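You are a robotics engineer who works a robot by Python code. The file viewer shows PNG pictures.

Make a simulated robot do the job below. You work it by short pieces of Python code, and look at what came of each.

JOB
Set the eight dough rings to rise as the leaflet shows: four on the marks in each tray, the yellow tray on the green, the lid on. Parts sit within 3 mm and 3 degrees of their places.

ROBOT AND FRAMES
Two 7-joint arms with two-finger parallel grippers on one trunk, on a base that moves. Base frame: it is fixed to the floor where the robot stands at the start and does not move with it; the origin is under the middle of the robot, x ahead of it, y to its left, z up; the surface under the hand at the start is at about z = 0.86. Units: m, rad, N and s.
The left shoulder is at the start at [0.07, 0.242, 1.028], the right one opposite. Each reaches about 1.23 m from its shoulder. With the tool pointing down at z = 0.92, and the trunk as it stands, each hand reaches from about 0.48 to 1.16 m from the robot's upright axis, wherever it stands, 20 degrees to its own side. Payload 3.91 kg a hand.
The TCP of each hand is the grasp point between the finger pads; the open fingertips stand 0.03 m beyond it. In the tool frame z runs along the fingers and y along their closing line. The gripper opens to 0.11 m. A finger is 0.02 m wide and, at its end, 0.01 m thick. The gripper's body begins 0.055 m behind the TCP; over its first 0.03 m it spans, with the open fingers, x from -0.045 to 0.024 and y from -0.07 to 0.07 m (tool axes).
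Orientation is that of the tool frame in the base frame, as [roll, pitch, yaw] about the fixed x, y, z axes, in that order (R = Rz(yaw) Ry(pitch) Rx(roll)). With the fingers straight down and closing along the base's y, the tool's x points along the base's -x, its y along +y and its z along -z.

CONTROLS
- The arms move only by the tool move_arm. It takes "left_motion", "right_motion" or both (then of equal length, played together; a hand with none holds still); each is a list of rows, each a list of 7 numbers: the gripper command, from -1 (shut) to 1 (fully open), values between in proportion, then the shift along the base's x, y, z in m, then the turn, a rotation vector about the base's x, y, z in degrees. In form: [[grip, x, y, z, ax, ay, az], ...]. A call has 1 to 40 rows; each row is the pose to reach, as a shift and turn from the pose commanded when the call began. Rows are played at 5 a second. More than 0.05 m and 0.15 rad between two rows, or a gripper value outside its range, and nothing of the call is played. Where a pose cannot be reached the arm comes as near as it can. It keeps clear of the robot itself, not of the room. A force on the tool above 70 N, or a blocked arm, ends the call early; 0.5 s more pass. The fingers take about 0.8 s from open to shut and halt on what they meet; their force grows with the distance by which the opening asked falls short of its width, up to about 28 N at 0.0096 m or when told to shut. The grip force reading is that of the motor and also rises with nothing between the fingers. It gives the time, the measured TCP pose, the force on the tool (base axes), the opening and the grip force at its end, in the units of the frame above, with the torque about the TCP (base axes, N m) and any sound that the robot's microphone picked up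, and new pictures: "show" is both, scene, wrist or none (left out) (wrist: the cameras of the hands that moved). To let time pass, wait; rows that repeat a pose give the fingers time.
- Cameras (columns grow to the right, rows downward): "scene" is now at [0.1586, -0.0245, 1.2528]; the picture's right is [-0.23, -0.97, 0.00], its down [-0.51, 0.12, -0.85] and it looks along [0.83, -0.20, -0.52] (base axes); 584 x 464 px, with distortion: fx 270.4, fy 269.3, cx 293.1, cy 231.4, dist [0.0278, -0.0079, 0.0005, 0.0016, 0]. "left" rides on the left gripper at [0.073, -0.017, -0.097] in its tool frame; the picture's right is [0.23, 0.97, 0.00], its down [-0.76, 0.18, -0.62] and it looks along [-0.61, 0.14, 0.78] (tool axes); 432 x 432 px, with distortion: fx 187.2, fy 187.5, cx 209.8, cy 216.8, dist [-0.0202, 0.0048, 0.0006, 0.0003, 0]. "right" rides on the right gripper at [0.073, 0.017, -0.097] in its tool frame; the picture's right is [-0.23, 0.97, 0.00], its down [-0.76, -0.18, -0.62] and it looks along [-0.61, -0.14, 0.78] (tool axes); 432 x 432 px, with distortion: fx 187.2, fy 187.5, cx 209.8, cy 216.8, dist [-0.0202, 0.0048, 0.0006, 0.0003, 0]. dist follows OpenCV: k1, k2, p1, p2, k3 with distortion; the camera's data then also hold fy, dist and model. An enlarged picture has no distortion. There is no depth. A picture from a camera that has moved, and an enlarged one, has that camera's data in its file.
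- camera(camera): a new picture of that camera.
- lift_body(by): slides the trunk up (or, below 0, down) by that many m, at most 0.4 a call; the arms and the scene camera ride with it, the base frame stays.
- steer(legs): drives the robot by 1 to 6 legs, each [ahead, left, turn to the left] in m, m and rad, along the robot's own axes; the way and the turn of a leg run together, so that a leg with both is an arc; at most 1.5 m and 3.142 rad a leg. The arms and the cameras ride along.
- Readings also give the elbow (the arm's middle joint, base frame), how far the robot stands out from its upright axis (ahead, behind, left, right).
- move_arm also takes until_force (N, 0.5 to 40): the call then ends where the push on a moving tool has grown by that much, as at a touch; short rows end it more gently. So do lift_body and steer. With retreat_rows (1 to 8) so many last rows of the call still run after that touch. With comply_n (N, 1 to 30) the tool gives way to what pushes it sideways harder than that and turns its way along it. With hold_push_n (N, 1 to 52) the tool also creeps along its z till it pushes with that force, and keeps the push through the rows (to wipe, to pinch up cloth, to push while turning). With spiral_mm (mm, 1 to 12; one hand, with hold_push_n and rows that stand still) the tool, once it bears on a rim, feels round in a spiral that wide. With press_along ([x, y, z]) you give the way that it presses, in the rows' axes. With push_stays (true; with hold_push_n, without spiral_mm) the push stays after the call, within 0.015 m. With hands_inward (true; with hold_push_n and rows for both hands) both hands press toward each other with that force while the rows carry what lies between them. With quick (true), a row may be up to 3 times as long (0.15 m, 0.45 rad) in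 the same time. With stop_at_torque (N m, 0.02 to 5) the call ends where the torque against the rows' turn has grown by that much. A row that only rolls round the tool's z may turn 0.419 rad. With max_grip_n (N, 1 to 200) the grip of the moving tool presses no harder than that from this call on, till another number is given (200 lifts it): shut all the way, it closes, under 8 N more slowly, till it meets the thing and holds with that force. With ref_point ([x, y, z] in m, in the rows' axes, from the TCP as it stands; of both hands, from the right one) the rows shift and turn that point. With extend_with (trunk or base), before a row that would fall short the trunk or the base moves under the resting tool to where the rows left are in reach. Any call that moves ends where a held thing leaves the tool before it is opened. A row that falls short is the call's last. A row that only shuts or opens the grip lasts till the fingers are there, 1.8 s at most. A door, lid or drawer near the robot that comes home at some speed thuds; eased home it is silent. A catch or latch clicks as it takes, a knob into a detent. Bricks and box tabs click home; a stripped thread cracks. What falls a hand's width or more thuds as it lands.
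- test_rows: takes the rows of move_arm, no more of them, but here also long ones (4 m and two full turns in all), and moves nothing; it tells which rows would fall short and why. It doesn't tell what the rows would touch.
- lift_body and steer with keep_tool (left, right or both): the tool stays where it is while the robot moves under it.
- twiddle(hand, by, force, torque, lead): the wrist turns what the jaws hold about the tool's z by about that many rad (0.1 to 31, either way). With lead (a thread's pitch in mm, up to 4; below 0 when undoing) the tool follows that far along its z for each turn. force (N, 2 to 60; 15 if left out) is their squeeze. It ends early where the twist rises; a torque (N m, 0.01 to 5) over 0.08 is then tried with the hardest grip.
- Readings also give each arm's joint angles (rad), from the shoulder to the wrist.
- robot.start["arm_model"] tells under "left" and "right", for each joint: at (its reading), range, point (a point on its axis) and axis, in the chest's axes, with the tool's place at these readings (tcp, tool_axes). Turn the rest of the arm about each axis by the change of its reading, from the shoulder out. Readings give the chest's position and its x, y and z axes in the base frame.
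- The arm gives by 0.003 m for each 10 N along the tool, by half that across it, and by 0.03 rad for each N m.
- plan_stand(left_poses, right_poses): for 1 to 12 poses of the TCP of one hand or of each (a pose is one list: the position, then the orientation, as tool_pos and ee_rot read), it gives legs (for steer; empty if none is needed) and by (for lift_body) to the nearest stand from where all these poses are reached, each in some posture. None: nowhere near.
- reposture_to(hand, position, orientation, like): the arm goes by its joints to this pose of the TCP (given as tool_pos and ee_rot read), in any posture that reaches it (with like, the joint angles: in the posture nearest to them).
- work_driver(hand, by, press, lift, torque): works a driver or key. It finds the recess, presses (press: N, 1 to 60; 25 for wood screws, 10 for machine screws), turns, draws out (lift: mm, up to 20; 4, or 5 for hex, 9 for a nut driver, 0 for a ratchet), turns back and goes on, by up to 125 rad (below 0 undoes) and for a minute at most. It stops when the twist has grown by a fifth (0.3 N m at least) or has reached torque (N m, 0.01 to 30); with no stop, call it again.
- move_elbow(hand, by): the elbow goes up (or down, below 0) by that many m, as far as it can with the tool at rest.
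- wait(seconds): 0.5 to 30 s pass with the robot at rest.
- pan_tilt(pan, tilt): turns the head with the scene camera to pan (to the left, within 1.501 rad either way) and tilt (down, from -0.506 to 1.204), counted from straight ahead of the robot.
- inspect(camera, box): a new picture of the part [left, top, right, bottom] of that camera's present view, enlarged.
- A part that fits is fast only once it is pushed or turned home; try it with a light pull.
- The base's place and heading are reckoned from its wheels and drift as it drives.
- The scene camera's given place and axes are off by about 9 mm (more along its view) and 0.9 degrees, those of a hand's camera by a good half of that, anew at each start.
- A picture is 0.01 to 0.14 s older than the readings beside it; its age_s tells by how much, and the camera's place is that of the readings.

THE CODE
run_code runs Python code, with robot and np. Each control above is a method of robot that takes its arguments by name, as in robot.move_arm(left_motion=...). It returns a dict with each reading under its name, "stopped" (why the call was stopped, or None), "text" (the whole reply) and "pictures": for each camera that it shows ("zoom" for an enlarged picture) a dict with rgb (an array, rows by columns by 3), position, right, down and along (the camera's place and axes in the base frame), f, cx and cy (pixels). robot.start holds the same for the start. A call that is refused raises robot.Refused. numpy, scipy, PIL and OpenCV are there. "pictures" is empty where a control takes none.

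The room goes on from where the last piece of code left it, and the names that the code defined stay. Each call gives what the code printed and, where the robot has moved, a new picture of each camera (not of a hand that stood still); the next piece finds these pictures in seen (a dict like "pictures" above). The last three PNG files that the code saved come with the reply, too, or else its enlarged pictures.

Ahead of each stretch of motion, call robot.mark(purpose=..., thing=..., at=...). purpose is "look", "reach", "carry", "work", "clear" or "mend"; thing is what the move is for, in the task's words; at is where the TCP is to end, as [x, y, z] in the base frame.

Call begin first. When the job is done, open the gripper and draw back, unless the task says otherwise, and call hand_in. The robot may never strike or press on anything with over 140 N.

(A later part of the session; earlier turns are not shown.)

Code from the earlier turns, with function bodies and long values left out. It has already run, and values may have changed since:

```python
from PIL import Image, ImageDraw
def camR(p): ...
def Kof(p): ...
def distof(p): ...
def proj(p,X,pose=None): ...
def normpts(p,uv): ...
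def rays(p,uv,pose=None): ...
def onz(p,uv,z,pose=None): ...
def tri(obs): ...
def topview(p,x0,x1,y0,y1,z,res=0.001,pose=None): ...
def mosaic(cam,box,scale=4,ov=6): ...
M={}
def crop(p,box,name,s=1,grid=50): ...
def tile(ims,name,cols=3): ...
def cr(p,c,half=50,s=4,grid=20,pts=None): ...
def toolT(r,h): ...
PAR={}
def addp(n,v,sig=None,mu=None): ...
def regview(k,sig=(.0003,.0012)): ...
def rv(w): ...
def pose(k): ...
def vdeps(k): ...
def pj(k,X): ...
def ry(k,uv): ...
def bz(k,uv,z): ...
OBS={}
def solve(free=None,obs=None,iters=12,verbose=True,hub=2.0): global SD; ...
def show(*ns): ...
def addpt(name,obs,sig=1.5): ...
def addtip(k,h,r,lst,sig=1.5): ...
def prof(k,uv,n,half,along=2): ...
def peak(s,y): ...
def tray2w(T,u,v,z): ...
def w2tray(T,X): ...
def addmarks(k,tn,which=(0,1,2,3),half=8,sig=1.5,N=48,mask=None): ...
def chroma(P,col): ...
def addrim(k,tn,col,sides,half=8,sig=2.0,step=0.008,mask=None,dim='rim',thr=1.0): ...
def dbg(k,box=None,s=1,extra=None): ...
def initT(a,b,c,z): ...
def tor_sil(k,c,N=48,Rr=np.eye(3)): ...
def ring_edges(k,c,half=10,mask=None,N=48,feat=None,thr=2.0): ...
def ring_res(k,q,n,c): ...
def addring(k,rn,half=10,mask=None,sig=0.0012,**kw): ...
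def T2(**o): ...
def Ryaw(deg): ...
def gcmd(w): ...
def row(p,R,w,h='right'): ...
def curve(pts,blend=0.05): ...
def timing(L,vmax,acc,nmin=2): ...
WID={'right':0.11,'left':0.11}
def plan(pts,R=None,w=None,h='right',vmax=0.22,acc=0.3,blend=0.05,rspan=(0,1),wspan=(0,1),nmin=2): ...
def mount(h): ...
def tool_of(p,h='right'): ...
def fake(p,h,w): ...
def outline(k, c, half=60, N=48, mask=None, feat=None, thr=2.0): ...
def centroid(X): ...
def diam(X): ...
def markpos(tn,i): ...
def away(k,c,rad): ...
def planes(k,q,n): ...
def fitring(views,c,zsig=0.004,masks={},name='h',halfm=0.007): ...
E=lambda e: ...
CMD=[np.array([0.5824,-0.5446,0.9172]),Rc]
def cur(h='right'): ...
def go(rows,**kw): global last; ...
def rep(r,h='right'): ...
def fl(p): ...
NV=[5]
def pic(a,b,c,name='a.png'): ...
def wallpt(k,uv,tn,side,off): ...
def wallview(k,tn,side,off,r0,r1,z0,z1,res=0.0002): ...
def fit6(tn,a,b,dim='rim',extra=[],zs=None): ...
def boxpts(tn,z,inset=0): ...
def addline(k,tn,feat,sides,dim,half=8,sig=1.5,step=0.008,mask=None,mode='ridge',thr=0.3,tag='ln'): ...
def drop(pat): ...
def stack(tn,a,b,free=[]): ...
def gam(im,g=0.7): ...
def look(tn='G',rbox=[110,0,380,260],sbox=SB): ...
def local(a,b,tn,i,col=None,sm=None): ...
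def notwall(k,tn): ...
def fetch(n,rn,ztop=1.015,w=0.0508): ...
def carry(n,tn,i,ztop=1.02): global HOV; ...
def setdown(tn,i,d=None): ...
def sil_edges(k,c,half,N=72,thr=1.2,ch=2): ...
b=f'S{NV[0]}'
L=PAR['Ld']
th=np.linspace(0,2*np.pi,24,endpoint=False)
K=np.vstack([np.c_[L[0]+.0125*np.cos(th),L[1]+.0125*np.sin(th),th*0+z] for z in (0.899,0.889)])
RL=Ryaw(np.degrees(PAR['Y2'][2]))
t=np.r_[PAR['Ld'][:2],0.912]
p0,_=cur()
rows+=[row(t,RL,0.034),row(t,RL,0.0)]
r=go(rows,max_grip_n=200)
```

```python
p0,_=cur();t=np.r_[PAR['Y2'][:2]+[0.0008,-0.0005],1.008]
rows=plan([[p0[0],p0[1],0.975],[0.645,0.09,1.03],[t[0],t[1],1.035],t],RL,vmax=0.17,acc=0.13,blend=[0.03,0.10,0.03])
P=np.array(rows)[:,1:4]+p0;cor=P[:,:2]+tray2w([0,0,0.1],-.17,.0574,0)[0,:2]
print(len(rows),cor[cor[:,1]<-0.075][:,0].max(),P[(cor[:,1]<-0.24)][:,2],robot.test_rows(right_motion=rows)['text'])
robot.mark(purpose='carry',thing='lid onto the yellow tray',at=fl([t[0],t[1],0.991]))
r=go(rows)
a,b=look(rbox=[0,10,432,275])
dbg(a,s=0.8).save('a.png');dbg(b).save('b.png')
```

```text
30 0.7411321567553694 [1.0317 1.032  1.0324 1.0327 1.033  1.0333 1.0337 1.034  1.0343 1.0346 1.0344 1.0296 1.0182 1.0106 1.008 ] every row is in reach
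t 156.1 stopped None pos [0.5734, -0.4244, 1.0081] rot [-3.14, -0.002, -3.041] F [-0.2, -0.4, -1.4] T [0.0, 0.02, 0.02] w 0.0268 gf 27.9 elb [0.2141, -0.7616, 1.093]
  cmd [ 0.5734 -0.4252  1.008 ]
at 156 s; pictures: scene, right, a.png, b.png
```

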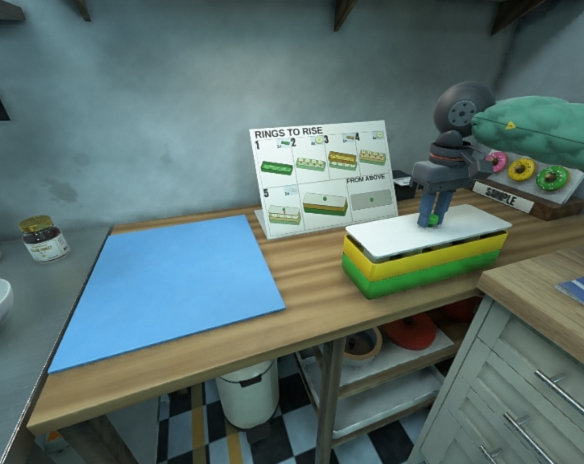

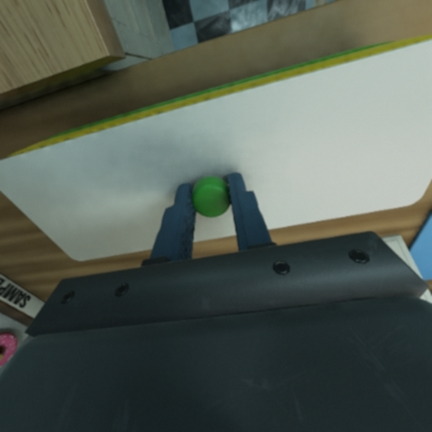

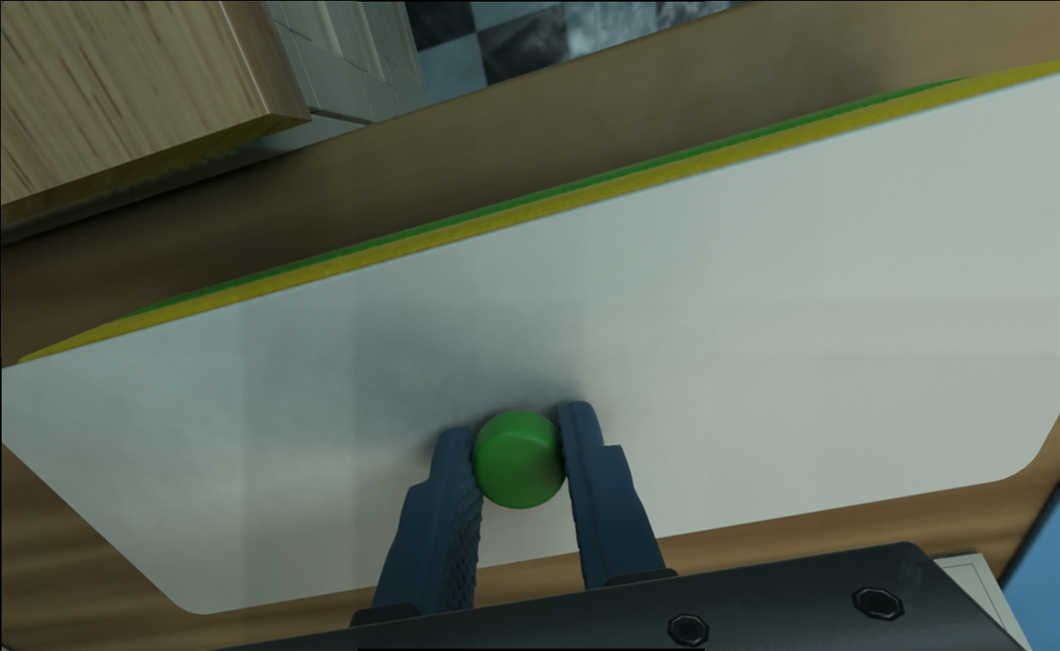

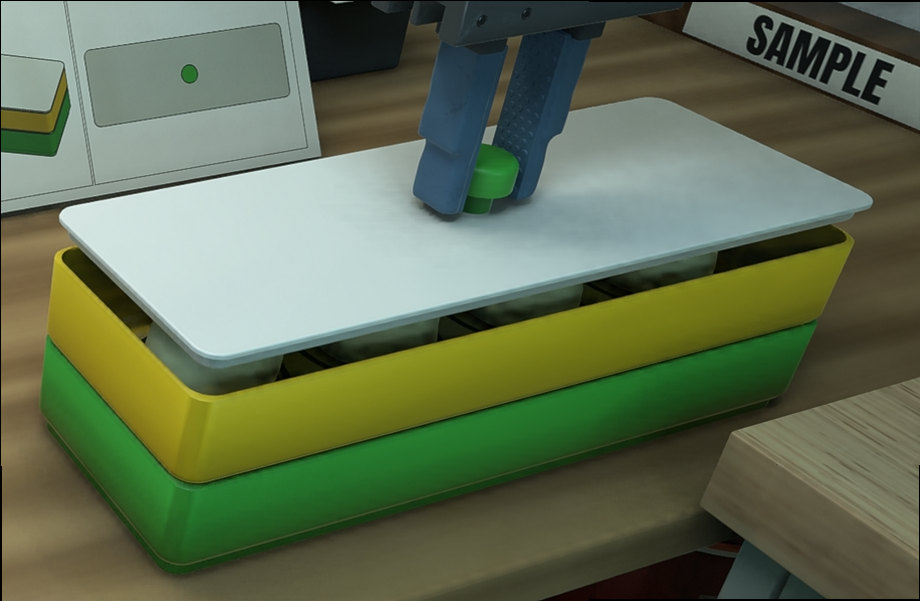

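```python
def chroma(P,col):
    r,g,b=P[...,0],P[...,1],P[...,2]
    return {'G':lambda:g-(r+b)/2,'Y':lambda:(r+g)/2-b,'W':lambda:r,'B':lambda:b-r,'b':lambda:b,'g':lambda:g-r}[col]()
def lidfit(tn,a,b,z):
    addp(tn,[*PAR['Y2'][:3],z])
    for hf in (14,7):
        print(addrim(a,'G','g',['-v'],hf,step=.004,sig=3,dim='step'),addrim(a,'Y2','W',['-v'],7,step=.004,sig=3,dim='step'),addline(b,'G',lambda P:P[...,0],['-v','+u'],'stepl',6),
          addrim(a,tn,'b',['-v','+v','-u','+u'],hf,dim='lid',step=.005,sig=3,mask=lambda q:(q[:,1]<500)|(np.abs(q[:,0]-650)>200)),addrim(b,tn,'b',['+v','-u'],hf,dim='lid',mask=lambda q:np.abs(q[:,0]-490)>85))
        solve(free=[tn,'v_'+a,'v_'+b],verbose=0.2)
    show(tn,'Y2','v_'+a,'v_'+b);return fit6(tn,a,b,dim='lid')
x=lidfit('LH',a,b,0.973)
dbg(a,s=0.8).save('a.png')
```

```text
78 78 61 123 48
{'rim_G_R24': 0.32}
78 78 61 123 48
{'rim_G_R24': 0.27}
LH [ 0.5718 -0.4231  0.1004  0.9726] +- [0.0002 0.0006 0.001  0.0003]
Y2 [ 0.5726 -0.4247  0.0998  0.9134] +- None
v_R24 [ 0.0001 -0.0008  0.0004  0.002  -0.0018  0.0006] +- [0.0005 0.0003 0.0003 0.0012 0.001  0.0008]
v_S24 [-0.0001 -0.     -0.0002  0.0001  0.0001 -0.0001] +- [0.0004 0.0004 0.0005 0.0007 0.0007 0.0008]
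  fit6 [ 0.5719 -0.4236  0.1001  0.9725  0.0012 -0.0013] med 0.2581212725895806
at 156 s; pictures: a.png
```

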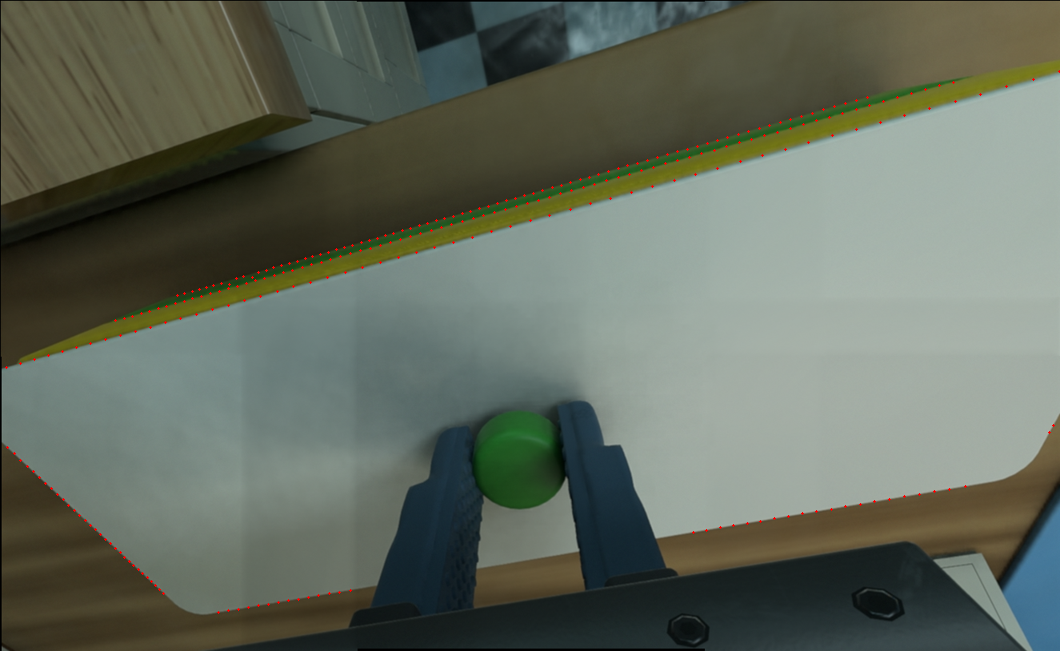

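```python
p0=CMD[0].copy();C0=[CMD[0].copy(),CMD[1]]
rows=[row(p0+[0.0005,-0.0011,-dz],RL,0.0) for dz in (0.003,0.007,0.010,0.0125,0.0145,0.0165,0.018,0.0195,0.021,0.0225,0.024)]
robot.mark(purpose='carry',thing='lid onto the yellow tray',at=fl(p0+[0.0005,-0.0011,-0.0175]))
r=go(rows,until_force=10)
a,b=look(rbox=[0,10,432,275])
x=lidfit('L2',a,b,0.9726+CMD[0][2]-1.0081)
Image.fromarray(M[b]['rgb']).save('a.png')
tile([wallview(b,'G','v',-0.0573,0.10,0.19,0.90,0.965),wallview(b,'G','v',-0.0573,-0.19,-0.10,0.90,0.965),wallview(b,'G','u',0.1696,-0.02,0.07,0.90,0.965)],'b.png',3)
```

```text
t 158.9 stopped stopped in row 11 (right hand): the force on the tool changed by as much as was asked; the commanded pose now lies on the row's line, as far along as the tool got pos [0.5737, -0.4254, 0.9896] rot [-3.137, 0.001, -3.04] F [0.4, -0.3, 1.5] T [-0.11, 0.01, 0.03] w 0.0268 gf 27.7 elb [0.2092, -0.7595, 1.0878]
  | stopped in row 11 (right hand): the force on the tool changed by as much as was asked; the commanded pose now lies on the row's line, as far along as the tool got
  cmd [ 0.5737 -0.4254  0.9896]
78 76 61 123 48
{'rim_G_R25': 0.32}
78 78 61 125 48
{'rim_G_R25': 0.22}
L2 [ 0.5727 -0.4248  0.1007  0.9547] +- [0.0001 0.0006 0.001  0.0003]
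Y2 [ 0.5726 -0.4247  0.0998  0.9134] +- None
v_R25 [-0.     -0.0008 -0.0003  0.0019 -0.0005  0.0002] +- [0.0005 0.0003 0.0003 0.0012 0.001  0.0008]
v_S25 [-0.0001 -0.0001 -0.0001  0.0001  0.0001  0.0002] +- [0.0004 0.0004 0.0005 0.0007 0.0007 0.0008]
  fit6 [ 0.5727 -0.4248  0.1008  0.9547  0.0002 -0.0001] med 0.07739698581470111
at 159 s; pictures: scene, right, a.png, b.png
```

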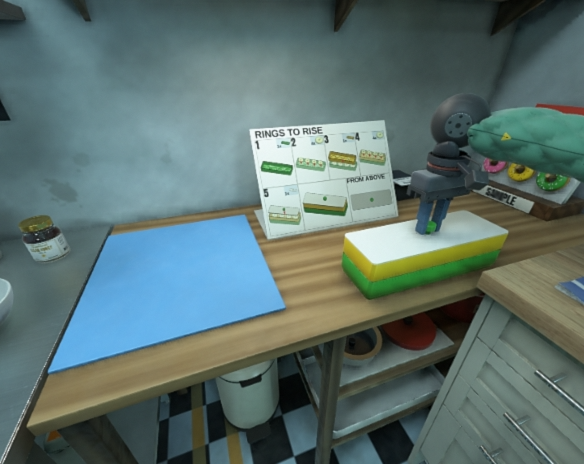

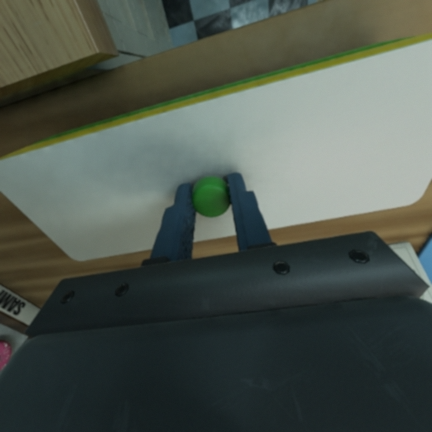

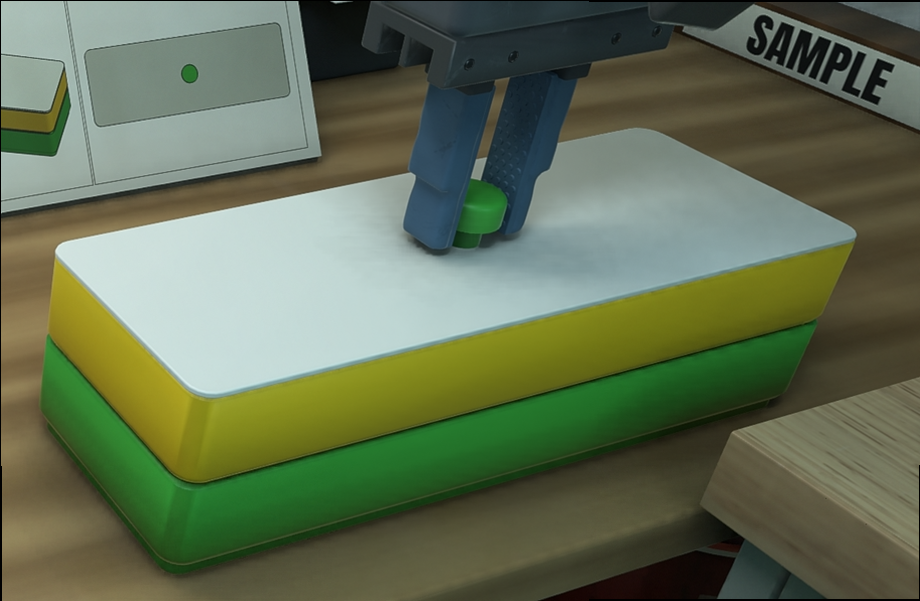

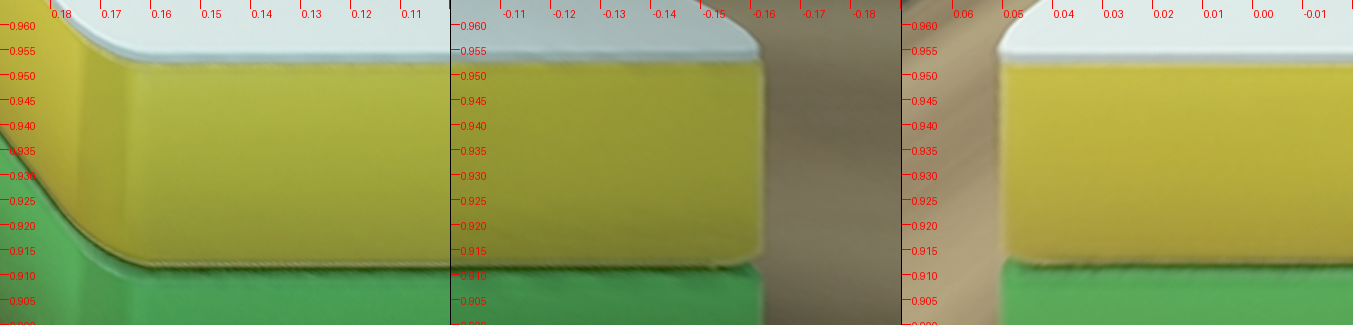

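```python
CMD[1]=C0[1];p0=CMD[0].copy();t=p0+[0,0,0.17]
robot.mark(purpose='clear',thing='lid',at=fl(t))
rows=[row(p0,RL,0.035),row(p0,RL,0.05),row(p0+[0,0,0.002],RL,0.06)]
WID['right']=0.06
rows+=plan([t],RL,0.11,vmax=0.18,acc=0.2,wspan=(0,0.6))
r=go(rows)
a,b=look(rbox=[0,0,432,275])
addp('L3',PAR['L2'].copy())
for hf in (12,6):
    print(addline(b,'G',lambda P:P[...,0],['-v','+u'],'stepl',6),addrim(a,'L3','b',['-v','+v','-u','+u'],hf,dim='lid',step=.005,sig=2),addrim(b,'L3','b',['+v','-u'],hf,dim='lid'))
    solve(free=['L3','v_'+a,'v_'+b],verbose=0.3)
show('L3','Y2','G','v_'+b);fit6('L3',a,b,dim='lid')
Image.fromarray(M[b]['rgb']).save('a.png')
```

```text
t 162.3 stopped None pos [0.5755, -0.4264, 1.1601] rot [-3.138, 0.001, -3.04] F [-0.2, -0.2, 0.4] T [-0.03, -0.02, 0.0] w 0.11 gf 0.1 elb [0.242, -0.7445, 1.1445]
  cmd [ 0.5737 -0.4254  1.1596]
61 192 61
{}
61 192 61
{}
L3 [ 0.5731 -0.4249  0.1006  0.9543] +- [0.0005 0.0006 0.0015 0.0003]
Y2 [ 0.5726 -0.4247  0.0998  0.9134] +- None
G [ 0.5726 -0.4251  0.0999  0.8705] +- None
v_S26 [-0.     -0.0001 -0.      0.0002 -0.0002  0.0005] +- [0.0004 0.0004 0.0005 0.0007 0.0007 0.0008]
  fit6 [ 0.5731 -0.4248  0.1004  0.9543 -0.0004  0.0017] med 0.09636982852378555
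at 162 s; pictures: scene, right, a.png
```

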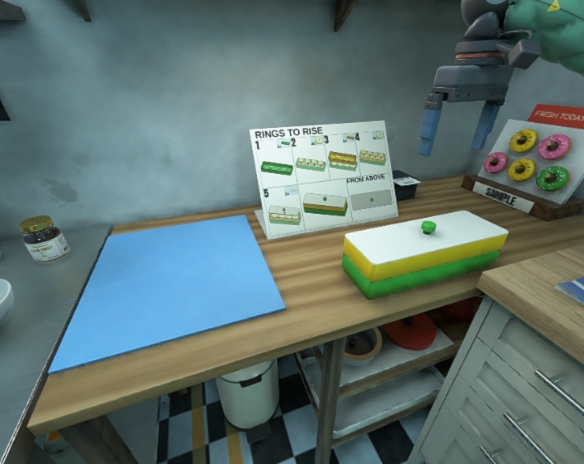

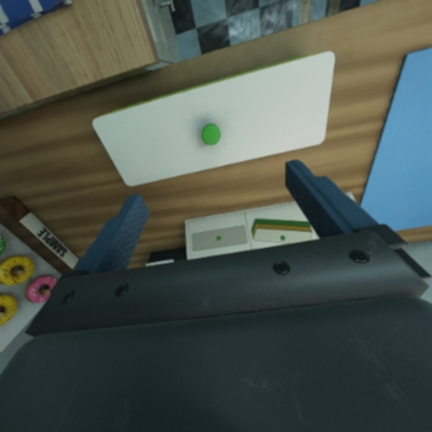

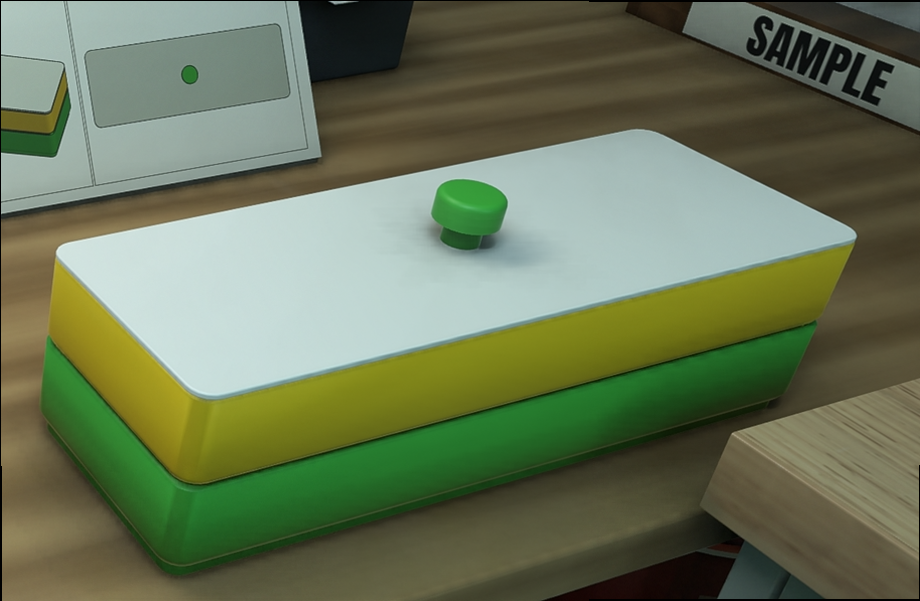

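Request:
hand_in()

```text
Handed in.
```

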